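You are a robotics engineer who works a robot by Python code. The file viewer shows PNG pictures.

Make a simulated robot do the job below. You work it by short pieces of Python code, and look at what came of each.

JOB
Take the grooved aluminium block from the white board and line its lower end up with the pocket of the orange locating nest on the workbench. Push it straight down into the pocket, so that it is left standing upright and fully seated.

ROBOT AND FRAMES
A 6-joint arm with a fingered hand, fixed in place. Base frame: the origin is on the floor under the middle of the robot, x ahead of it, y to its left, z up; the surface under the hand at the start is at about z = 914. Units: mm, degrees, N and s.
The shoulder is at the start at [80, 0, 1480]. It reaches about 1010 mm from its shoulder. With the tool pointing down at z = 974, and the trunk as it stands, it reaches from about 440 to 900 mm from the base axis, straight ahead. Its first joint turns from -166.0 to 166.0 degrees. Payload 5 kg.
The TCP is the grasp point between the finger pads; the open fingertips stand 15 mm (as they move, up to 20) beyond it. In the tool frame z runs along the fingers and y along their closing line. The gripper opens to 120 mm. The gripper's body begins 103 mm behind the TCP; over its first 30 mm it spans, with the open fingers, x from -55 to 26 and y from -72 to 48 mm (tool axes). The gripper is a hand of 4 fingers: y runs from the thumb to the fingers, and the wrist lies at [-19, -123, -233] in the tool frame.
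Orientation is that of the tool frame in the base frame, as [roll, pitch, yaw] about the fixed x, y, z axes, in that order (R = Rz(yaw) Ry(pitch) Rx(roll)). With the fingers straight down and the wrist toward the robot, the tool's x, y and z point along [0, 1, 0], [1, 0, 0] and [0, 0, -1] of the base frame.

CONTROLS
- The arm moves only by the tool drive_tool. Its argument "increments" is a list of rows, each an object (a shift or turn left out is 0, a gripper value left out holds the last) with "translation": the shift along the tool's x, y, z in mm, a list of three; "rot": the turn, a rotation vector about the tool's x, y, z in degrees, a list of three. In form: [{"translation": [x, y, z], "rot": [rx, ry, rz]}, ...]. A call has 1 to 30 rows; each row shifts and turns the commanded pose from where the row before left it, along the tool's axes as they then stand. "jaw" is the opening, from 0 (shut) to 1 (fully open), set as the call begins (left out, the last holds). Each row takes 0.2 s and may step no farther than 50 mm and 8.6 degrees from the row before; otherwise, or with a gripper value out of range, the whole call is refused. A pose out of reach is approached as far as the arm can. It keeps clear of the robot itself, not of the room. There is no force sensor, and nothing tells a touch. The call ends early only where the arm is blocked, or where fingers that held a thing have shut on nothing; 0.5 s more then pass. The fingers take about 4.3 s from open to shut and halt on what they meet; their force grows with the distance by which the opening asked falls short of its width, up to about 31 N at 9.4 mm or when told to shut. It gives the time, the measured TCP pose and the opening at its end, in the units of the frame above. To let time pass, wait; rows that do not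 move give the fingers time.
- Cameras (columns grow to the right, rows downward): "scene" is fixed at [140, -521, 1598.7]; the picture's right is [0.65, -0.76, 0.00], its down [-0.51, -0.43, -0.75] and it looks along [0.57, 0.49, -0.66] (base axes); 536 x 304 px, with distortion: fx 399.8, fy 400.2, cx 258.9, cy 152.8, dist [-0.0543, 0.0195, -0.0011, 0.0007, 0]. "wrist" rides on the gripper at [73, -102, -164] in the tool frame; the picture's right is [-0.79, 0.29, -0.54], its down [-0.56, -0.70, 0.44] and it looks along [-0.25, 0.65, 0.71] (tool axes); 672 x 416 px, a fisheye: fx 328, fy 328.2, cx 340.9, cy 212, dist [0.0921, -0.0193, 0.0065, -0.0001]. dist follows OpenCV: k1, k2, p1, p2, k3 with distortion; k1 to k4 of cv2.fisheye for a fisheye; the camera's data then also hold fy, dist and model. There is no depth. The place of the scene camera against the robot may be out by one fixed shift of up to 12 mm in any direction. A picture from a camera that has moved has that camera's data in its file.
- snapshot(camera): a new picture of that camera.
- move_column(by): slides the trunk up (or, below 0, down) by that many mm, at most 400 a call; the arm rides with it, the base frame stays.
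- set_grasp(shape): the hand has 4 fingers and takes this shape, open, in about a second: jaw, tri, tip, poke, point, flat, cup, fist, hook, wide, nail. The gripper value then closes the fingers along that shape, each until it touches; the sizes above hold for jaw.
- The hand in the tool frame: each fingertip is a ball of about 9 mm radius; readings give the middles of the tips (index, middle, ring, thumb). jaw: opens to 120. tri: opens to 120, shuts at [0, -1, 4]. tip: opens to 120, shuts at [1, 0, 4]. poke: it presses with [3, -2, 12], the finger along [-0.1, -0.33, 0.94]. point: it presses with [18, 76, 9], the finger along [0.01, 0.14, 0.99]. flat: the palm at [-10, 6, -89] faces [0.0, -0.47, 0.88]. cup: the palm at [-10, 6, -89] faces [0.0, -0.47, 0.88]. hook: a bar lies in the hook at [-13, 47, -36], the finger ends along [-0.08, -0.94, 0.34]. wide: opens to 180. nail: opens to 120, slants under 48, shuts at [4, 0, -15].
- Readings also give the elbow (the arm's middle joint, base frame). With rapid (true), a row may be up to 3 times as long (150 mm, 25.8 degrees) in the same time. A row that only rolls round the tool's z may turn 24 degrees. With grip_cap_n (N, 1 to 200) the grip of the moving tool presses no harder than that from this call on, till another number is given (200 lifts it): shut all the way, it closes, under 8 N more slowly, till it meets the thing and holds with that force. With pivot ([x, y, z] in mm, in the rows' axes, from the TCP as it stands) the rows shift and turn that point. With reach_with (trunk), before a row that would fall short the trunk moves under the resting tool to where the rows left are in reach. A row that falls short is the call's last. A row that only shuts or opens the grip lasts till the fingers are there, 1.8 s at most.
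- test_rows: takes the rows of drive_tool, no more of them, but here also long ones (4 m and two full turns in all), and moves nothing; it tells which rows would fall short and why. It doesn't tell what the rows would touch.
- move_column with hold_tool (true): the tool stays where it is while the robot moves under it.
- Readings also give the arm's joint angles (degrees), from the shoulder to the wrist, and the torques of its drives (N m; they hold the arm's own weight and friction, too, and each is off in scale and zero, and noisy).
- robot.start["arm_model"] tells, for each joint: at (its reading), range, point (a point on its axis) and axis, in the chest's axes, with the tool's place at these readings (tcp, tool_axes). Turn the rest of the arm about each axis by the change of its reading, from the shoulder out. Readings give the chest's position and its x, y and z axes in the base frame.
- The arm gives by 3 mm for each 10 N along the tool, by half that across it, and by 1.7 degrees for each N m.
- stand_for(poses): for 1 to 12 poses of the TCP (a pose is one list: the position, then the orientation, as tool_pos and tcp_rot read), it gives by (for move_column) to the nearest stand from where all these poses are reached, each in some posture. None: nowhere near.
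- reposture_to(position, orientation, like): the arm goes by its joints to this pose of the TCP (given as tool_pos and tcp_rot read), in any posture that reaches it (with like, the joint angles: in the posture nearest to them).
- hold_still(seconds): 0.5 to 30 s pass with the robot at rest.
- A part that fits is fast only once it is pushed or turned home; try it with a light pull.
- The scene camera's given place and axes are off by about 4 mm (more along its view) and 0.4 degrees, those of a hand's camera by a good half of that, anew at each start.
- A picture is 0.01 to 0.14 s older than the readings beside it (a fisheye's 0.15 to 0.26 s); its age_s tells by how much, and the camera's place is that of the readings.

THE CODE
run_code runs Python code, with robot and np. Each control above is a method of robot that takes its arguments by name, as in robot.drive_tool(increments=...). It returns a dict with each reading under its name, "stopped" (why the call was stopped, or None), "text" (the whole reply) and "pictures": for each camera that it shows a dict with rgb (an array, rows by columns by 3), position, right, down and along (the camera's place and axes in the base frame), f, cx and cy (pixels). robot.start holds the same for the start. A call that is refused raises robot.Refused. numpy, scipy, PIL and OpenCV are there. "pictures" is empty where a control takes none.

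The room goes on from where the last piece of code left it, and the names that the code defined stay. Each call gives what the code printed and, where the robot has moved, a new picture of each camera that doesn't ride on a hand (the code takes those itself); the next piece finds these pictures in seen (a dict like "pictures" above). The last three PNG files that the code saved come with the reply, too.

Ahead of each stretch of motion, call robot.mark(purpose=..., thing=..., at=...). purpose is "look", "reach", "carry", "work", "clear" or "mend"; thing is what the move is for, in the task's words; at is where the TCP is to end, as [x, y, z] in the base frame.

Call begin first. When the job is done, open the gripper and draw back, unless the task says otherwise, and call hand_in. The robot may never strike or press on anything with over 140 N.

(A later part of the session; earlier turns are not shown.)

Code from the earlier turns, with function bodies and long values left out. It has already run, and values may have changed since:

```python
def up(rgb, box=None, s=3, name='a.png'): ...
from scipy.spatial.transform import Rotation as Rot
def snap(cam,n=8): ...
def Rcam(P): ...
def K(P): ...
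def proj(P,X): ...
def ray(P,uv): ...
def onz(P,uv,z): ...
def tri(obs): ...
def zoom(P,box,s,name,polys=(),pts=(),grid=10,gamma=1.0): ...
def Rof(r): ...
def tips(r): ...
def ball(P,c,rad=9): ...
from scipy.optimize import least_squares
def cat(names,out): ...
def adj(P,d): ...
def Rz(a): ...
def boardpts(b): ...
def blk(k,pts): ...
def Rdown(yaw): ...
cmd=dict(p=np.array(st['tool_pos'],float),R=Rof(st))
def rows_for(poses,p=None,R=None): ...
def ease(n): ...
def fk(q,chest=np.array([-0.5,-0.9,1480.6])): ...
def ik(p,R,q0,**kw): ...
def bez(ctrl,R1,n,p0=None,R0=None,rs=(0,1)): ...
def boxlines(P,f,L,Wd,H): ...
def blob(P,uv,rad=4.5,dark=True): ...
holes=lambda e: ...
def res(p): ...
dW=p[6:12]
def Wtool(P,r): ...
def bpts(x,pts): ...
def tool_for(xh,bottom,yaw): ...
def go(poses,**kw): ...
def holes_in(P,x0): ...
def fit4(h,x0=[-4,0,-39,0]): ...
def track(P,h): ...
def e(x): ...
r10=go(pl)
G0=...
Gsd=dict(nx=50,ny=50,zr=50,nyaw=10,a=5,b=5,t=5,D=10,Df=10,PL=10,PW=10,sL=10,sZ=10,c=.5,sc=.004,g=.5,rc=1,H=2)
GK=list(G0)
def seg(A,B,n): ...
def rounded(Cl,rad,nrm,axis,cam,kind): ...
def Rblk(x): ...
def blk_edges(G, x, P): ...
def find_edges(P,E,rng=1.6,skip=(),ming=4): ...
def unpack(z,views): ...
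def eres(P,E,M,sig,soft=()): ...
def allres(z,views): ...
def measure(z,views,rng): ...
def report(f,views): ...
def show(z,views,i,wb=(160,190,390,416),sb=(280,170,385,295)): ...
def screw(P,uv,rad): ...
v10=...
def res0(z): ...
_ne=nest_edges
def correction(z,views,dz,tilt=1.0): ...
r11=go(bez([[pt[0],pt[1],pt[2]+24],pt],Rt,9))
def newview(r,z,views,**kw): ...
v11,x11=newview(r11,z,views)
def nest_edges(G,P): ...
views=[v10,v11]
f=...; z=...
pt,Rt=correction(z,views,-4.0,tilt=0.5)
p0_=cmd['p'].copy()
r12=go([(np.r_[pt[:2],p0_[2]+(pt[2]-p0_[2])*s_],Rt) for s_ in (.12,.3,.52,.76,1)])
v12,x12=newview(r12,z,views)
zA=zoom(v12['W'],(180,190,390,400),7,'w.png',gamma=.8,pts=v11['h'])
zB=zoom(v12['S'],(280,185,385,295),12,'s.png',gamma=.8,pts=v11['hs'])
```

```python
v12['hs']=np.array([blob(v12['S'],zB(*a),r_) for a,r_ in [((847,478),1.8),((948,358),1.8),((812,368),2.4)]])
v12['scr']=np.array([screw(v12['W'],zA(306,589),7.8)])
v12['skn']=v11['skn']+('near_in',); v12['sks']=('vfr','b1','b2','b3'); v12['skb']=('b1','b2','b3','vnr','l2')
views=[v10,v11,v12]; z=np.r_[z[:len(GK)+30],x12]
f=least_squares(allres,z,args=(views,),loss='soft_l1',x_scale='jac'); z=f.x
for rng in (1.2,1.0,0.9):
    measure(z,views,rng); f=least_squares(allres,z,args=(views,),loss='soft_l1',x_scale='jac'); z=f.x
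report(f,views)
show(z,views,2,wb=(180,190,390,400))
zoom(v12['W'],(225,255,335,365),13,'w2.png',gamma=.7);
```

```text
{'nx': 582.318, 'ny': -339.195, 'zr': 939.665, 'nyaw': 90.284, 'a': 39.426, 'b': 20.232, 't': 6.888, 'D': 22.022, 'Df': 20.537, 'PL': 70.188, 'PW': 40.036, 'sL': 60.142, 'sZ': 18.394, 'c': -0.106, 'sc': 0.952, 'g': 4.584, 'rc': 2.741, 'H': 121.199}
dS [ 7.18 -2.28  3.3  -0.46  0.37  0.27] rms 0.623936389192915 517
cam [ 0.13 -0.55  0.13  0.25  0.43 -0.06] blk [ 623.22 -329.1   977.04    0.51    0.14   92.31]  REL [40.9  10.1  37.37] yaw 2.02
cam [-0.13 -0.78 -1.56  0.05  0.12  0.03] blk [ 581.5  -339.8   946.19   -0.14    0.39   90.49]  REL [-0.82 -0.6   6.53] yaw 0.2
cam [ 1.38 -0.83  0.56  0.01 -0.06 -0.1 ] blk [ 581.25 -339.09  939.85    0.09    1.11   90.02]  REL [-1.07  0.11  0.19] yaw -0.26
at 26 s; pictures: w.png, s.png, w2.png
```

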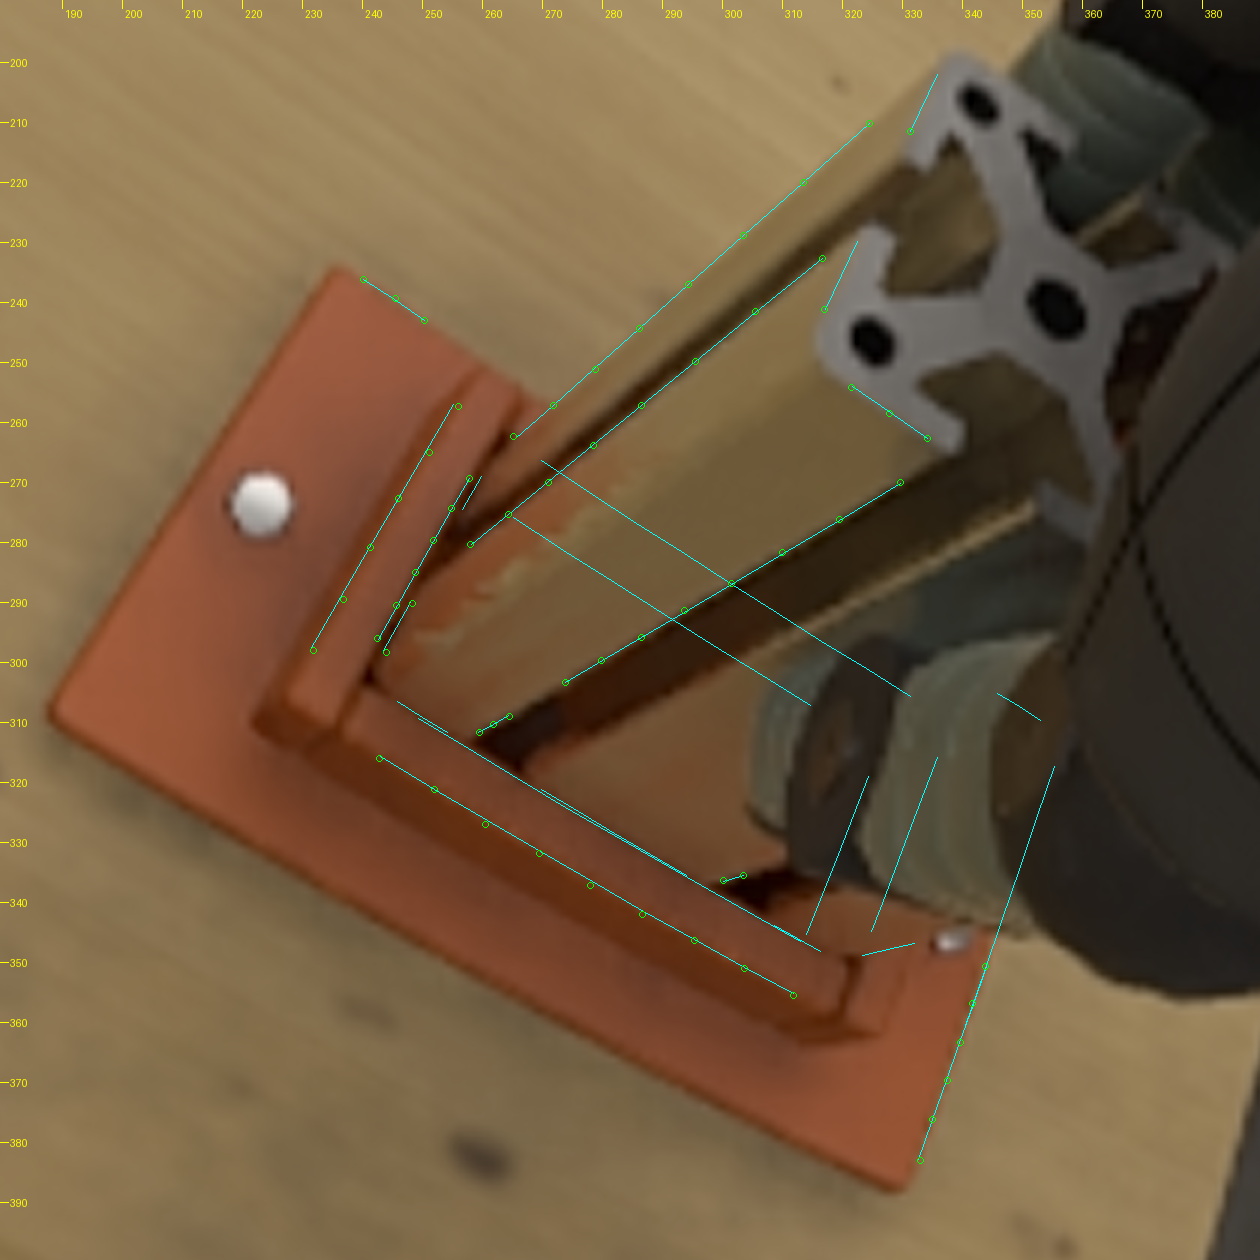

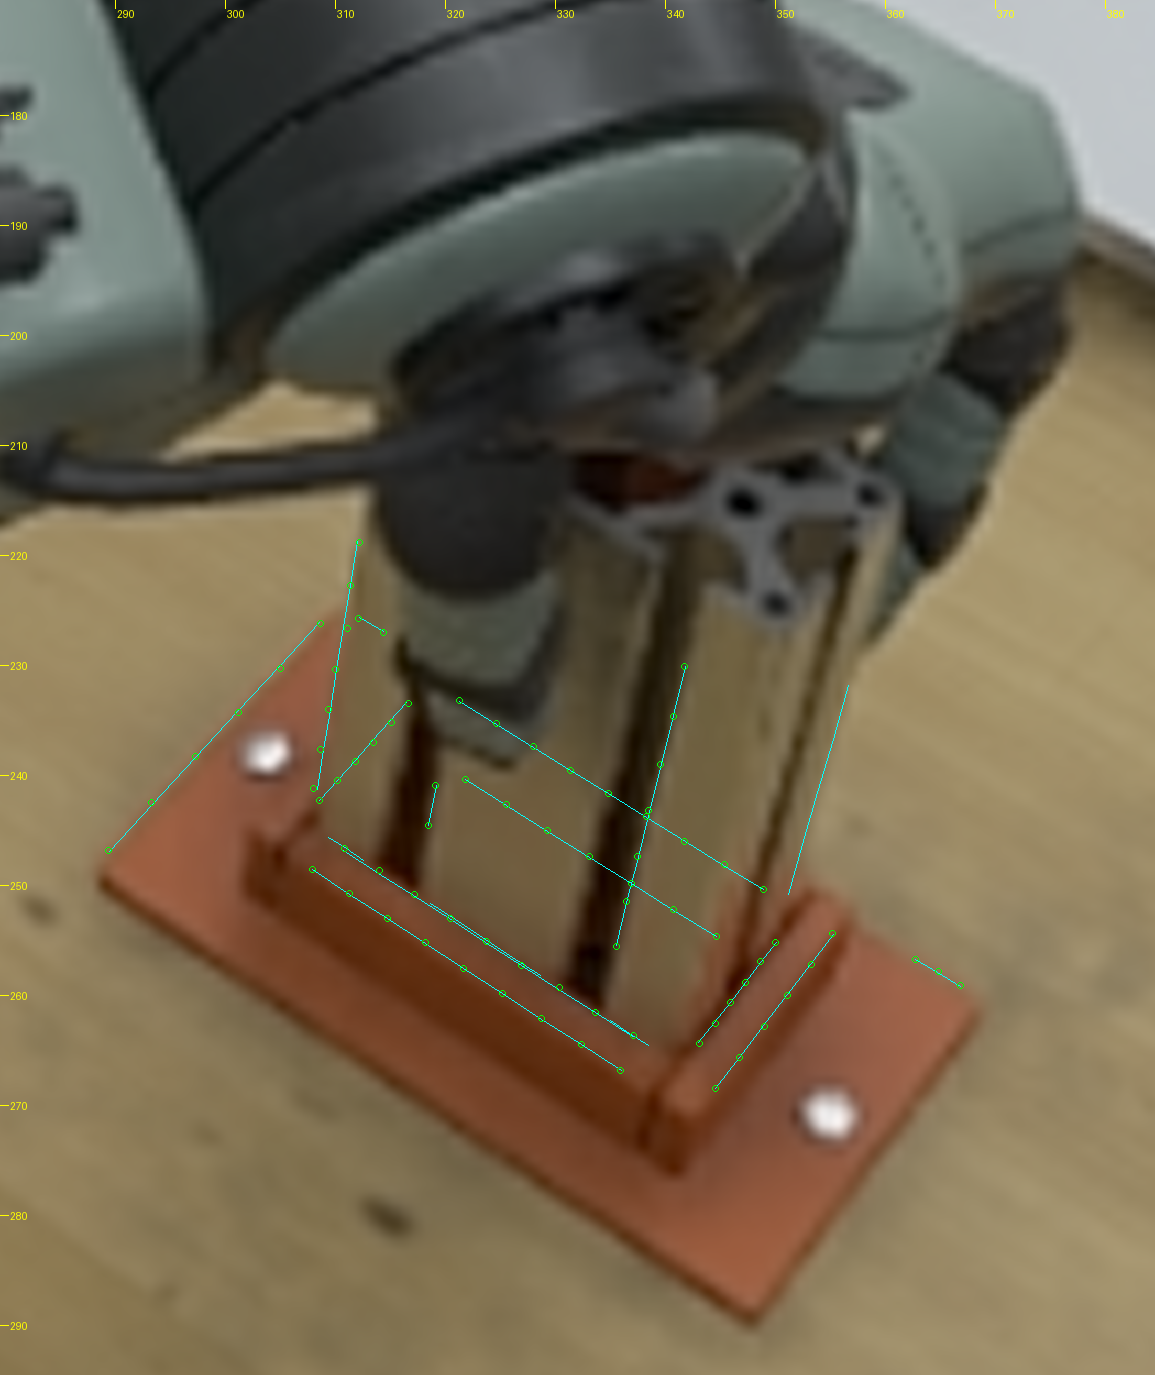

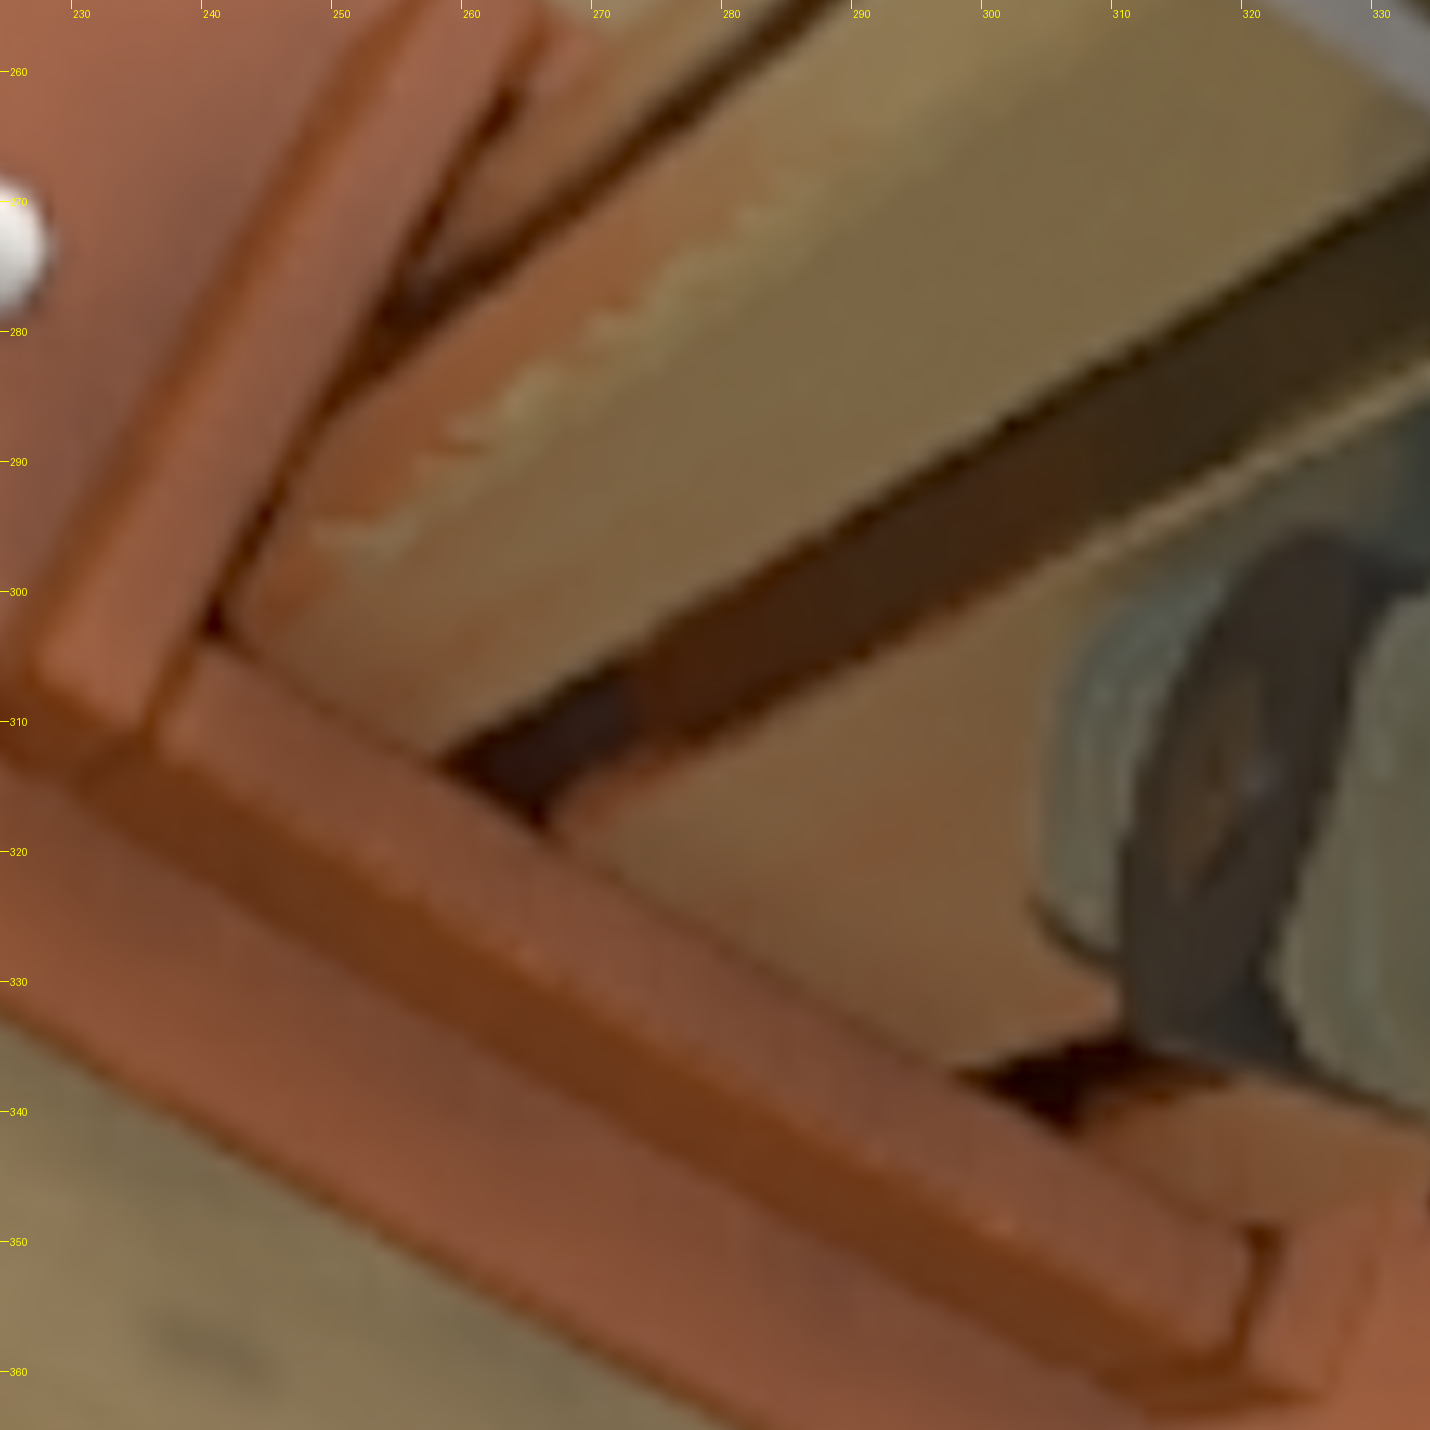

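```python
p0_=cmd['p'].copy(); Rt=Rot.from_rotvec([0,-0.2,0.15],degrees=True).as_matrix()@cmd['R']
robot.mark(purpose='mend',thing='grooved aluminium block into the pocket of the orange locating nest',at=(p0_+[0.8,0,4.3]).tolist())
r13=go([(p0_+[0.1,0,2.2],cmd['R']),(p0_+[0.4,0,4.3],Rt),(p0_+[0.8,0,4.3],Rt)])
def addview(r,skn=(),sks=(),skb=()):
    global z,views,f
    v,x=newview(r,z,views); G,ds,V=unpack(z,views); Sx=adj(v['S'],ds)
    v['hs']=np.array([blob(v['S'],a,r_) for a,r_ in zip(proj(Sx,blk_edges(G,x[6:],Sx)[1]),(1.8,1.8,2.4))])
    x[:6]=V[:,:6].mean(0); Wx=adj(v['W'],dW+x[:6])
    v['scr']=np.array([screw(v['W'],proj(Wx,nest_edges(G,Wx)[1])[0],8)])
    v['skn']=v11['skn']+skn; v['sks']=('vfr',)+sks; v['skb']=skb
    views=views+[v]; z=np.r_[z,x]; n=len(z)-12
    def part(z):
        f=least_squares(lambda y:allres(np.r_[z[:len(GK)+6],y],[v]),z[n:],loss='soft_l1',x_scale='jac'); return np.r_[z[:n],f.x]
    z=part(z)
    for rng in (1.2,1.0,0.9): measure(z,views,rng); z=part(z)
    G,ds,V=unpack(z,views); x=V[-1]
    print('in hand',v['h'].ravel(),fit4(v['h'])[0]); print('cam',x[:6],'blk',x[6:],' REL',x[6:9]-[G['nx'],G['ny'],G['zr']],'yaw',round(x[11]-G['nyaw'],2))
    zoom(v['W'],(180,190,390,400),7,'w.png',gamma=.8,pts=views[-2]['h']); zoom(v['S'],(280,185,385,295),10,'s.png',gamma=.8,pts=v['hs'])
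    return v
v13=addview(r13,('near_in',),('b1','b2','b3'),('b1','b2','b3','vnr','l2'))
```

```text
{'time_s': 27.3, 'tool_pos': [582.0, -335.2, 1015.2], 'tcp_rot': [-180.0, -0.1, 91.3], 'opening': 28.1, 'fingertips': [[8.0, 23.7, 4.9], [-14.0, 22.8, 4.0], [-36.1, 22.7, 0.5], [0.3, -28.3, 2.9]], 'joint torques': [-2.41, 23.42, 1.2, 11.62, 1.38, 1.28, 0.14], 'stopped': None}
  cmd [ 581.65 -335.58 1014.87] [179.92  -0.08  91.42]
in hand [323.93 247.64 341.89 207.84 354.83 241.92] [ -4.09   0.13 -39.34   1.19]
cam [-0.15  0.01 -1.19 -0.08 -0.13 -0.25] blk [ 583.01 -339.52  938.69   -0.26    0.07   90.18]  REL [ 0.69 -0.33 -0.98] yaw -0.1
at 27 s; pictures: scene, w.png, s.png
```

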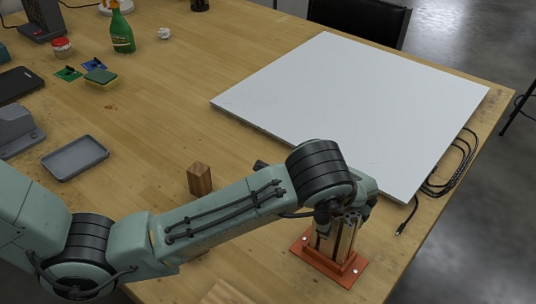

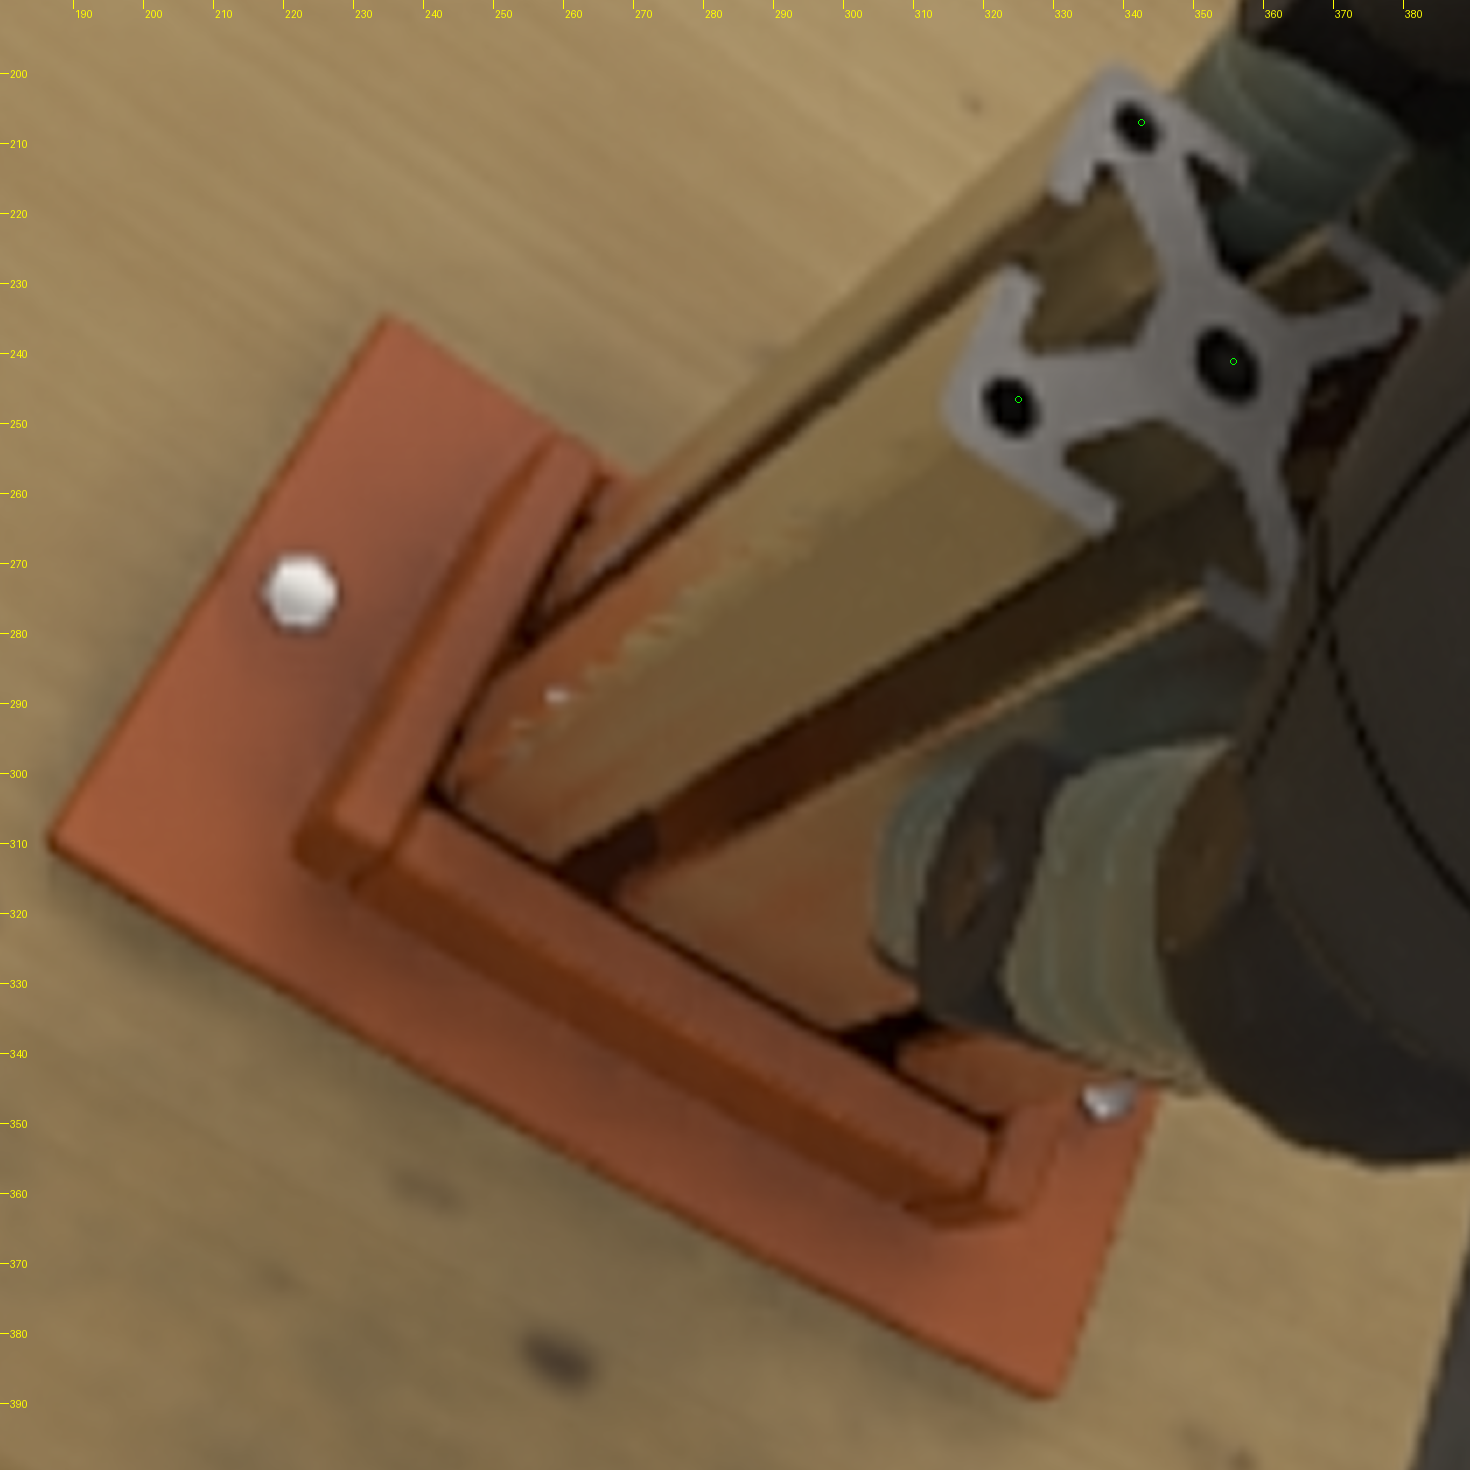

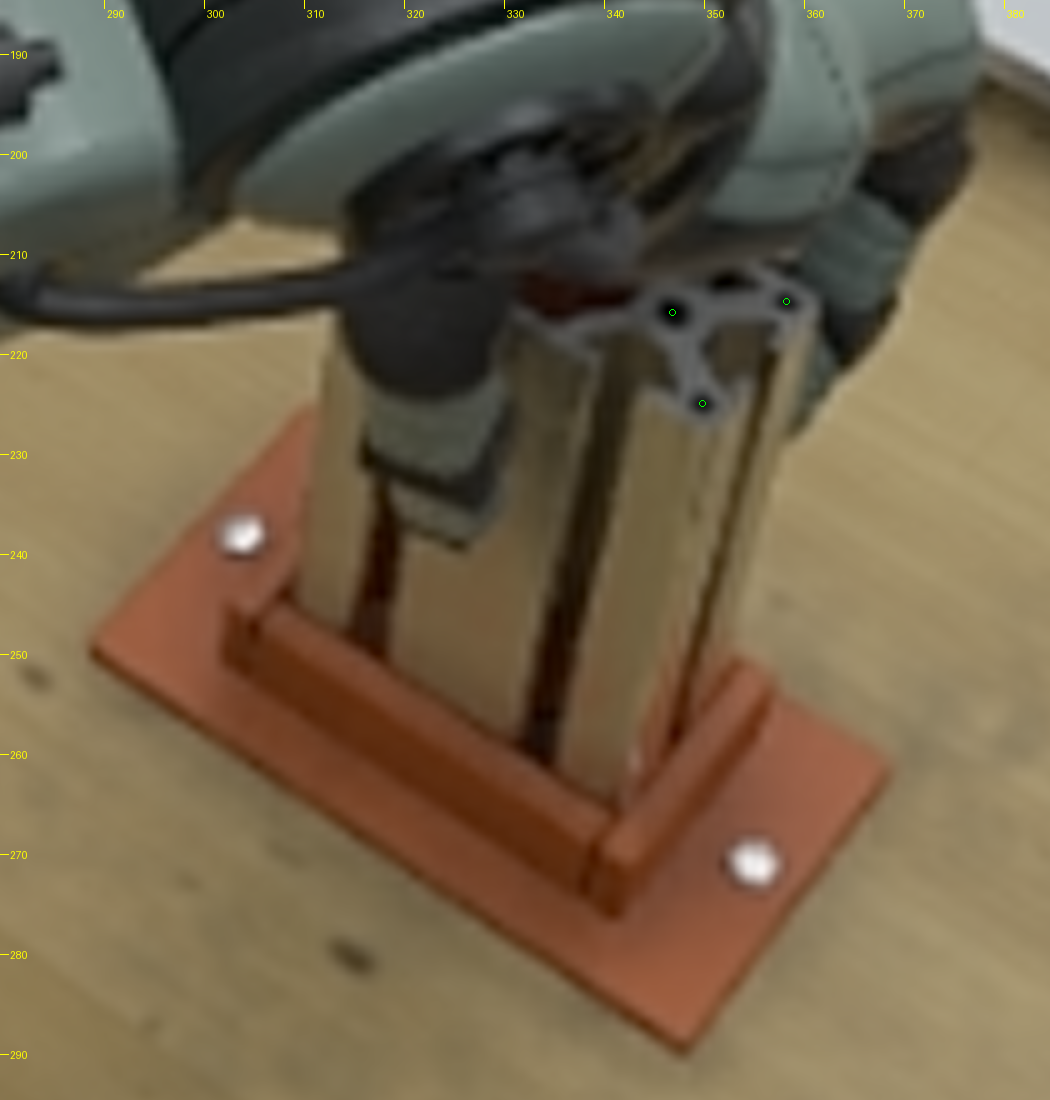

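```python
p0_=cmd['p'].copy()
robot.mark(purpose='work',thing='grooved aluminium block into the pocket of the orange locating nest',at=(p0_+[-.3,.2,-20]).tolist())
r14=go([(p0_+[-.3*s_,.2*s_,-7*s_],cmd['R']) for s_ in (.25,.6,1)])
lag=r14['tool_pos'][2]-cmd['p'][2]; print('lag',lag)
if lag<3 and r14['joint torques'][5]>0.6:
    p1_=cmd['p'].copy()
    r15=go([(p1_+[0,0,-d_],cmd['R']) for d_ in (3,6.5,9.5,12,14,16,17.5)])
    v15=addview(r15,('near_in','end_in'),('b1','b2','b3'),('b1','b2','b3','vnr','l1','l2','g1b','g2'))
else:
    v14=addview(r14,('near_in','end_in'),('b1','b2','b3'),('b1','b2','b3','vnr','l1','l2'))
```

```text
{'time_s': 28.3, 'tool_pos': [583.3, -335.0, 1008.8], 'tcp_rot': [179.9, -0.1, 91.3], 'opening': 27.9, 'fingertips': [[8.0, 23.7, 4.9], [-14.0, 22.8, 4.0], [-36.1, 22.7, 0.5], [0.3, -28.3, 2.9]], 'joint torques': [-2.11, 22.93, 0.95, 10.93, 1.34, 1.38, 0.08], 'stopped': None}
  cmd [ 581.35 -335.38 1007.87] [179.92  -0.08  91.42]
lag 0.9349642678137116
{'time_s': 29.9, 'tool_pos': [582.7, -335.7, 994.8], 'tcp_rot': [179.8, 0.0, 91.3], 'opening': 27.5, 'fingertips': [[8.0, 23.7, 4.9], [-14.0, 22.8, 4.0], [-36.0, 22.5, -1.0], [0.3, -28.3, 2.9]], 'joint torques': [-4.36, 18.13, 1.19, 8.79, 1.12, 0.62, 0.31], 'stopped': None}
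  cmd [ 581.35 -335.38  990.37] [179.92  -0.08  91.42]
in hand [324.34 248.15 342.02 207.9  355.05 242.39] [ -4.09  -0.26 -39.88   0.91]
cam [ 0.92 -0.62  0.44  0.03 -0.12 -0.15] blk [ 582.57 -339.35  918.      0.04    0.13   90.52]  REL [  0.25  -0.15 -21.66] yaw 0.24
at 30 s; pictures: scene, w.png, s.png
```

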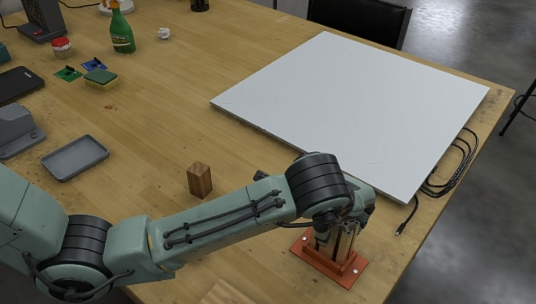

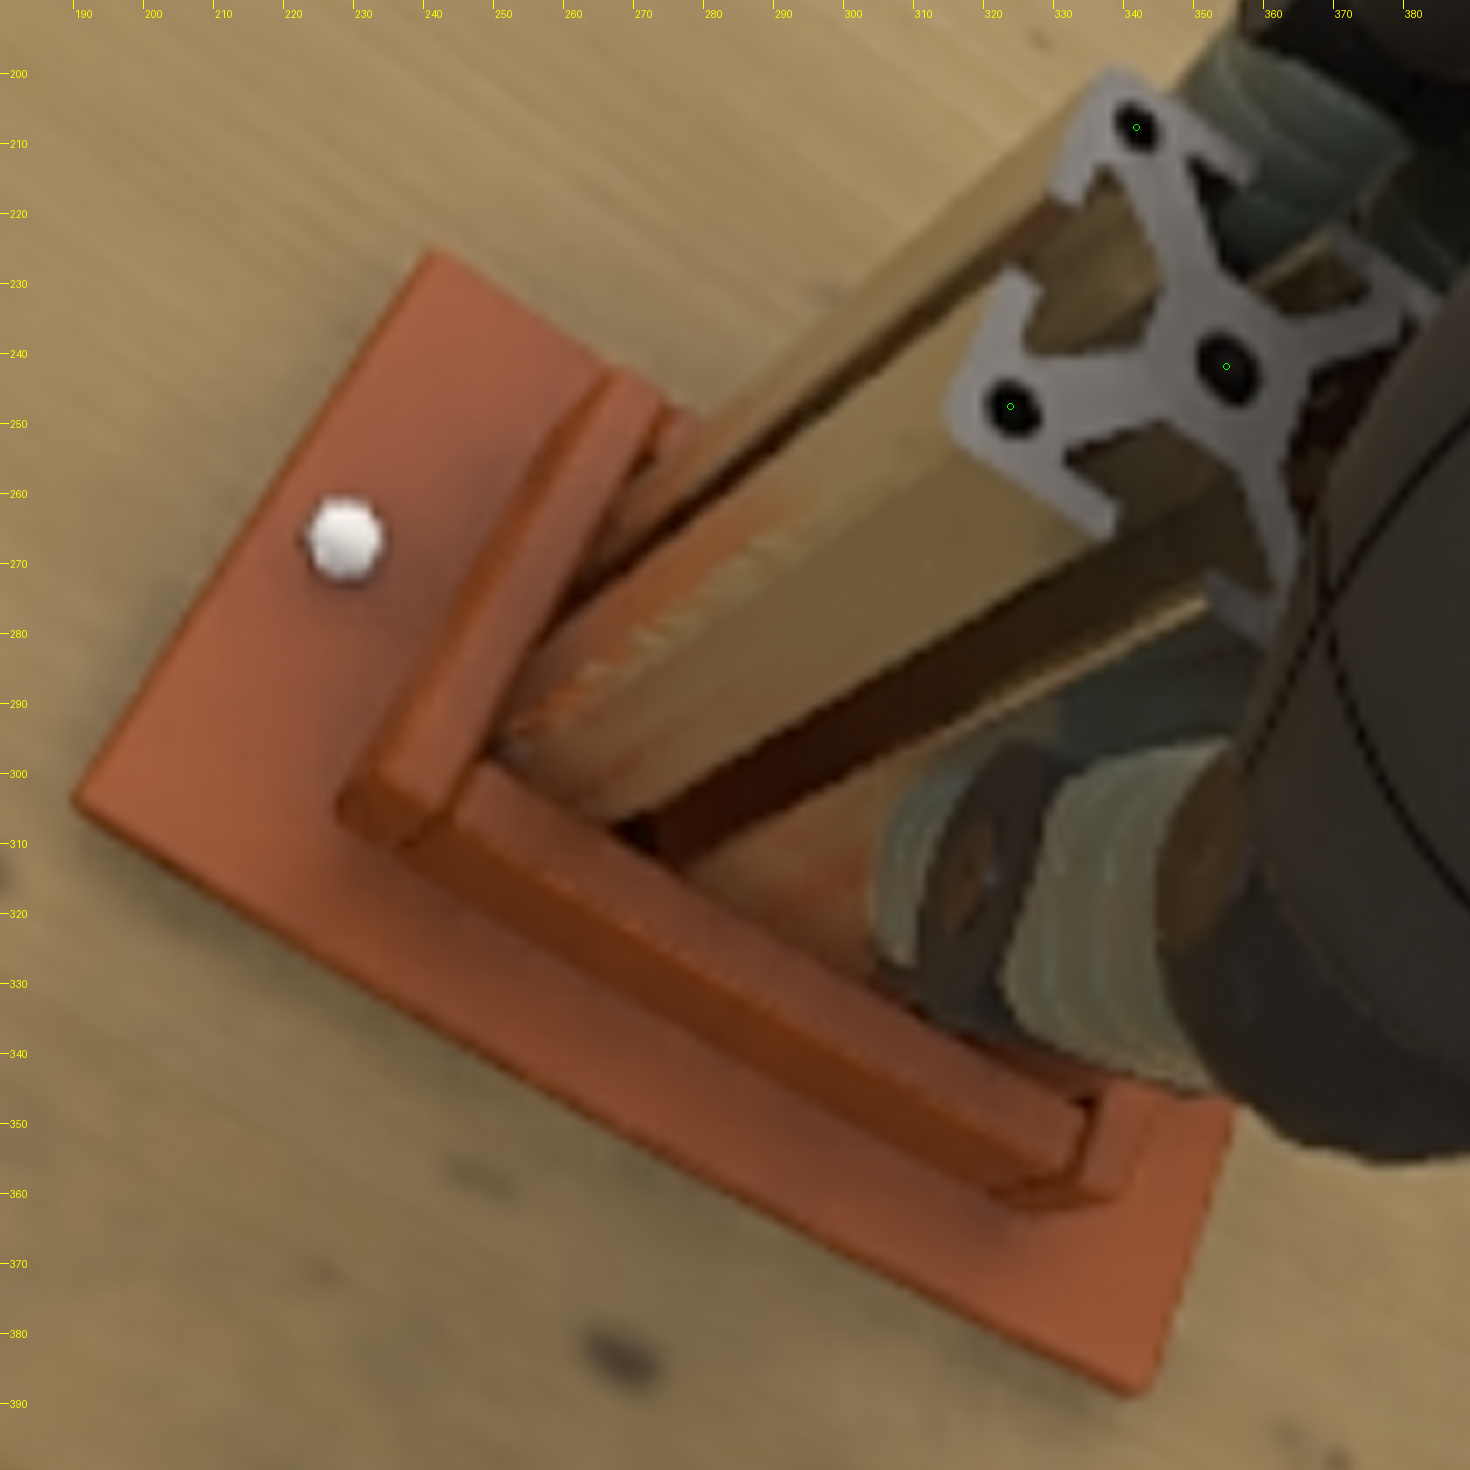

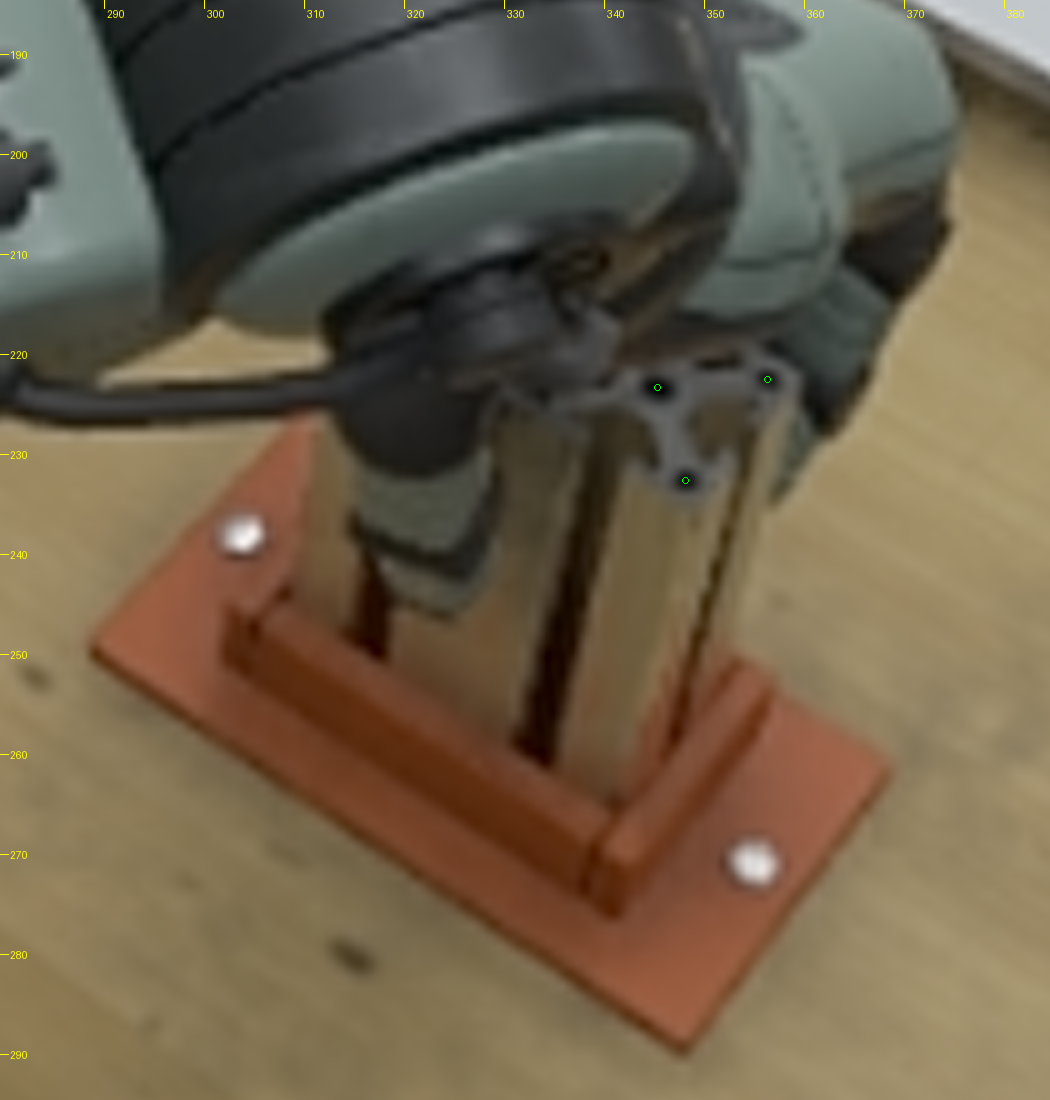

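```python
p1_=cmd['p'].copy()
r16=go([(p1_+[0,0,-d_],cmd['R']) for d_ in (1.5,3)])
v16=addview(r16,('near_in','end_in'),('b1','b2','b3'),('b1','b2','b3','vnr','l1','l2','g1b','g2'))
print(v16['hs']-v15['hs'])
```

```text
{'time_s': 30.6, 'tool_pos': [582.6, -335.7, 994.6], 'tcp_rot': [179.9, 0.1, 91.5], 'opening': 27.8, 'fingertips': [[8.0, 23.7, 4.9], [-14.0, 22.8, 4.0], [-36.0, 22.5, -1.0], [0.3, -28.3, 2.9]], 'joint torques': [-3.29, 17.31, 1.5, 7.15, 1.0, 0.19, 0.13], 'stopped': None}
  cmd [ 581.35 -335.38  987.37] [179.92  -0.08  91.42]
in hand [325.02 247.68 342.8  207.75 355.81 242.01] [ -4.41   0.1  -39.86   1.14]
cam [ 0.79 -1.46  0.46  0.1  -0.07 -0.14] blk [ 582.66 -339.33  917.82    0.05    0.17   90.46]  REL [  0.34  -0.14 -21.84] yaw 0.18
[[-0.02  0.01]
 [ 0.04  0.02]
 [-0.    0.06]]
at 31 s; pictures: scene, w.png, s.png
```

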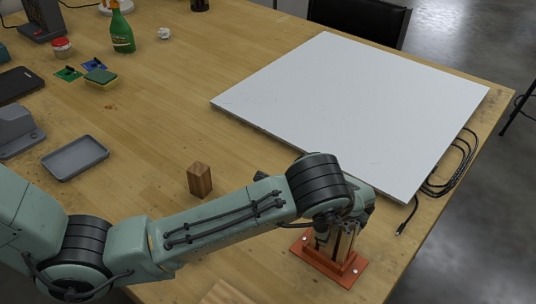

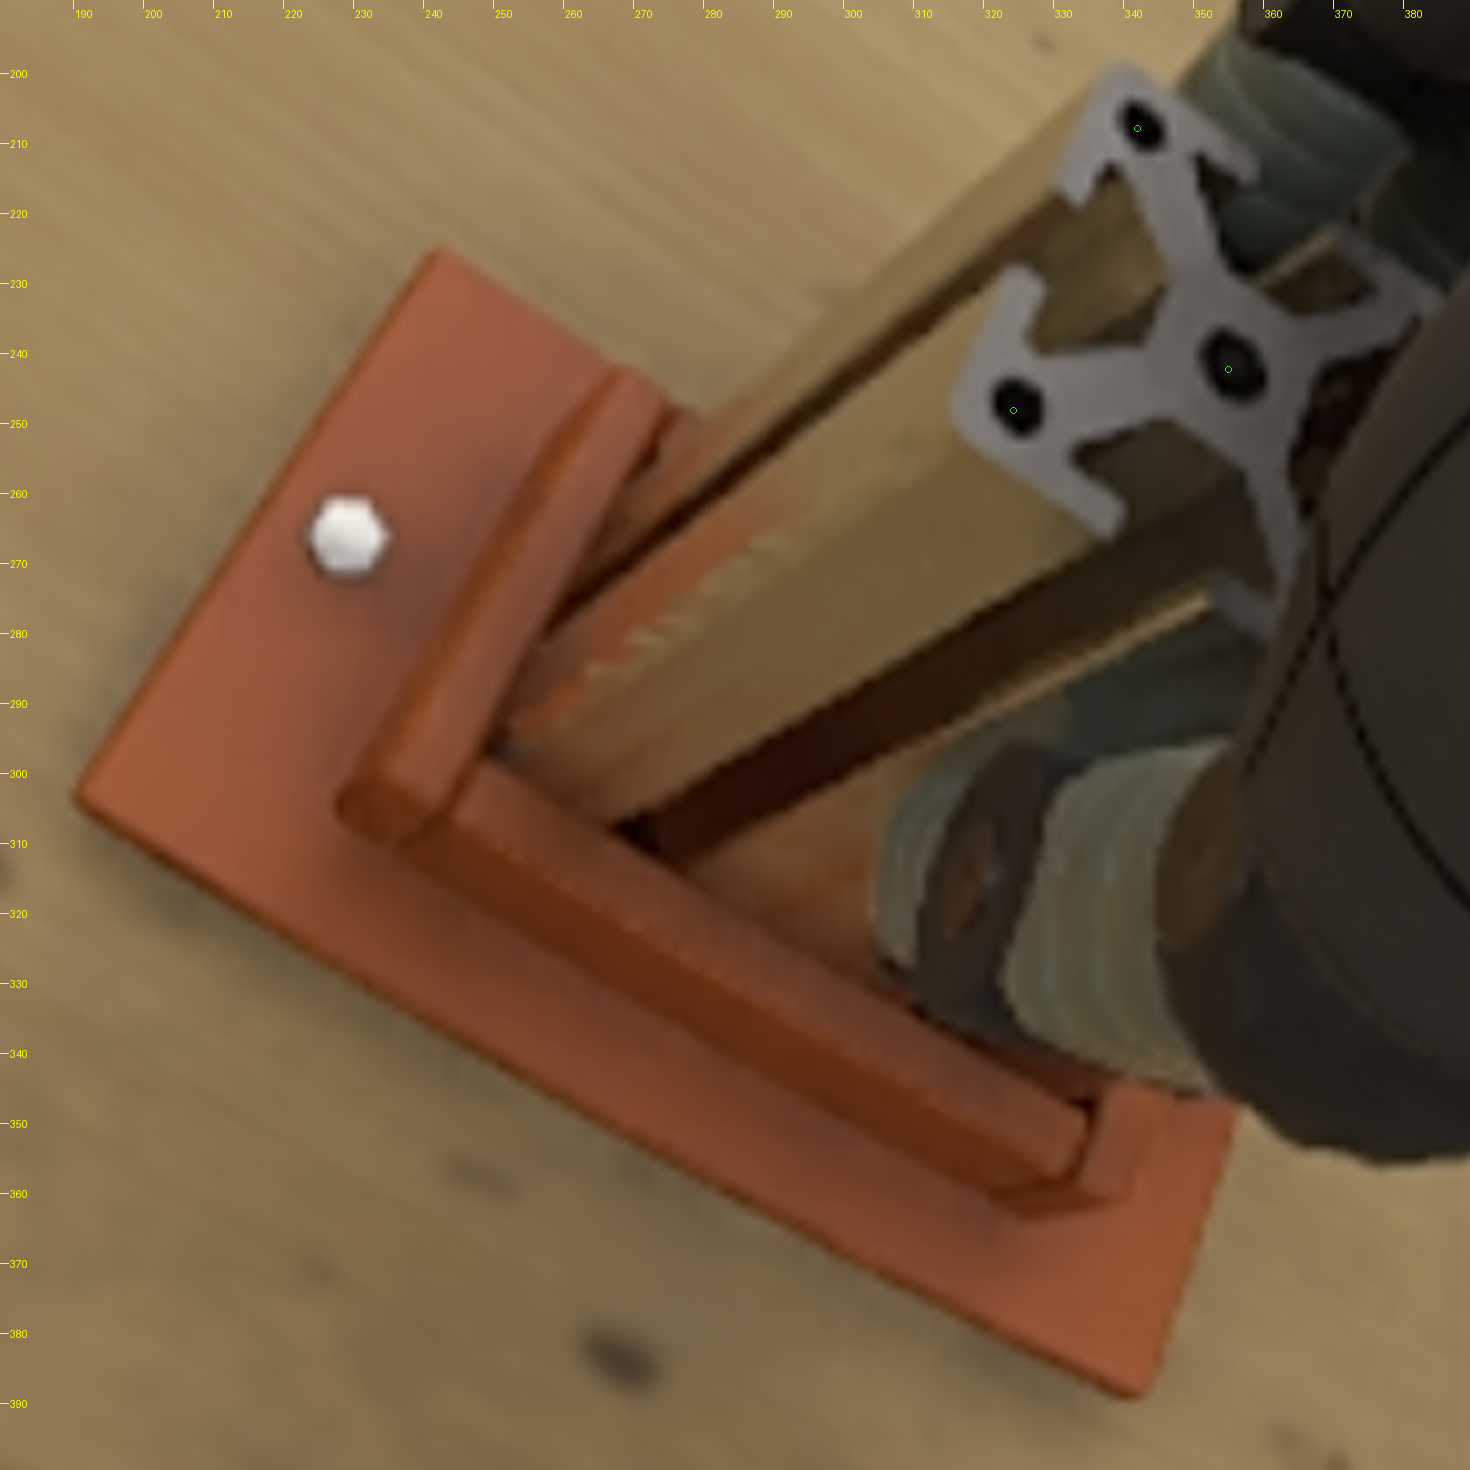

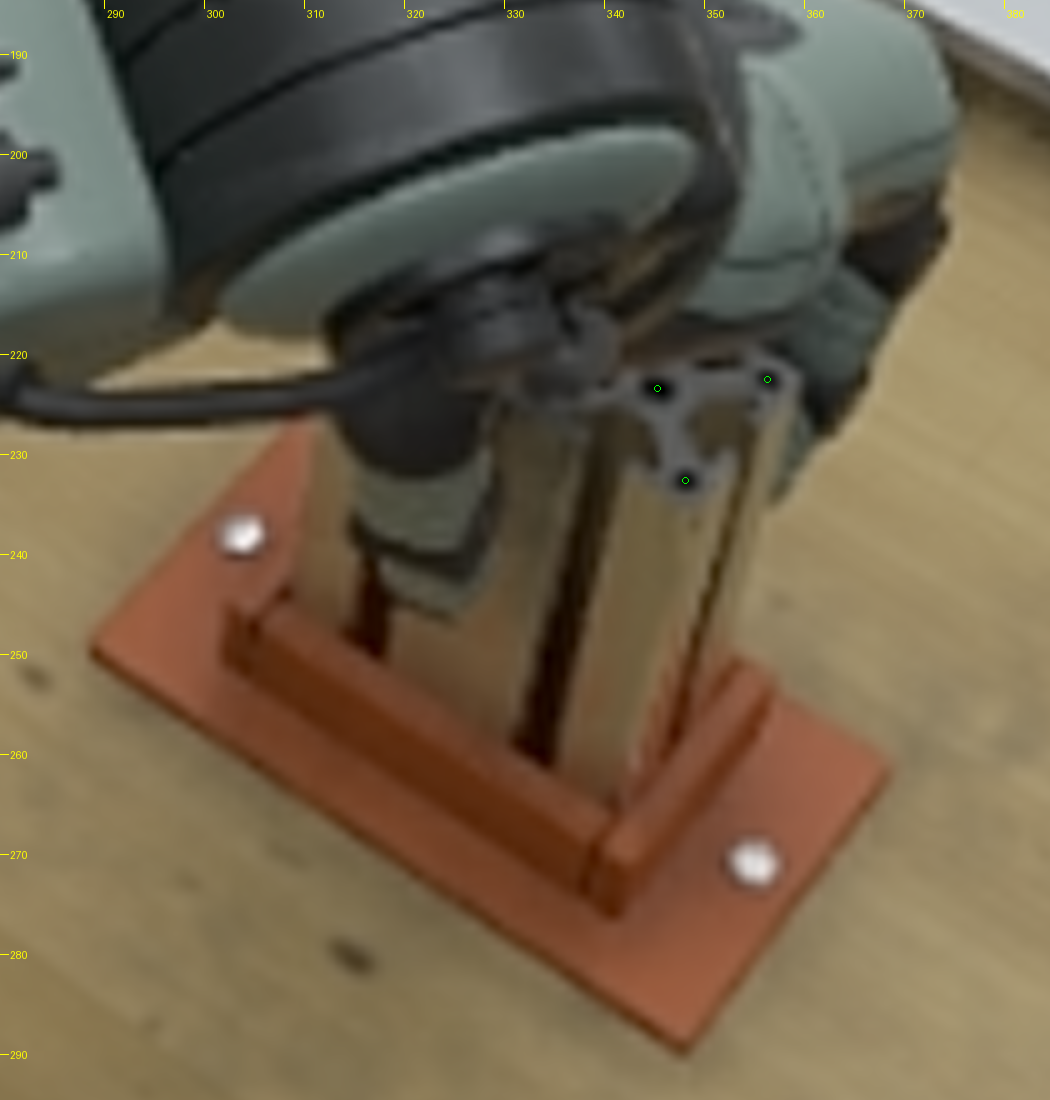

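```python
p1_=cmd['p'].copy()
robot.mark(purpose='clear',thing='grooved aluminium block',at=[600,-322,1150])
r17=go([(p1_+[0,0,d_],cmd['R']) for d_ in (2.5,4.5,5.5,6,6.3,6.6,7)],jaw=0.7)
if r17['opening']>50:
    r18=go(bez([cmd['p']+[0,0,70],cmd['p']+[0,0,120],[600,-322,1150]],cmd['R'],9))
W18=snap('wrist',10); S18=snap('scene',8)
G,ds,V=unpack(z,views); Sx=adj(S18,ds)
hs=np.array([blob(S18,a,r_) for a,r_ in zip(v16['hs'],(1.8,1.8,2.4))]); print(hs-v16['hs'])
zoom(W18,(0,0,672,416),2,'w.png',grid=0); zoom(S18,(280,185,385,295),9,'s.png',gamma=.8,pts=v16['hs'])
zoom(S18,(0,0,536,304),3,'sf.png',grid=0);
```

```text
{'time_s': 32.5, 'tool_pos': [582.1, -334.2, 995.7], 'tcp_rot': [179.9, 0.1, 91.8], 'opening': 83.6, 'fingertips': [[8.2, 50.5, 5.1], [-14.9, 50.9, 4.7], [-36.4, 51.3, 1.1], [0.0, -51.9, 4.6]], 'joint torques': [-2.2, 21.98, 1.05, 9.3, 1.04, 0.84, 0.21], 'stopped': None}
  cmd [ 581.35 -335.38  994.37] [179.92  -0.08  91.42]
{'time_s': 34.8, 'tool_pos': [601.0, -320.7, 1151.8], 'tcp_rot': [179.9, 0.2, 91.8], 'opening': 85.1, 'fingertips': [[8.2, 50.5, 5.1], [-14.9, 50.9, 4.7], [-36.4, 51.3, 1.1], [0.0, -51.9, 4.6]], 'joint torques': [-1.62, 24.68, 0.73, 9.61, 0.88, 1.2, 0.18], 'stopped': None}
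  cmd [ 600. -322. 1150.] [179.92  -0.08  91.42]
[[ 0.02 -0.02]
 [ 0.06  0.02]
 [ 0.04  0.04]]
at 35 s; pictures: scene, w.png, s.png, sf.png
```

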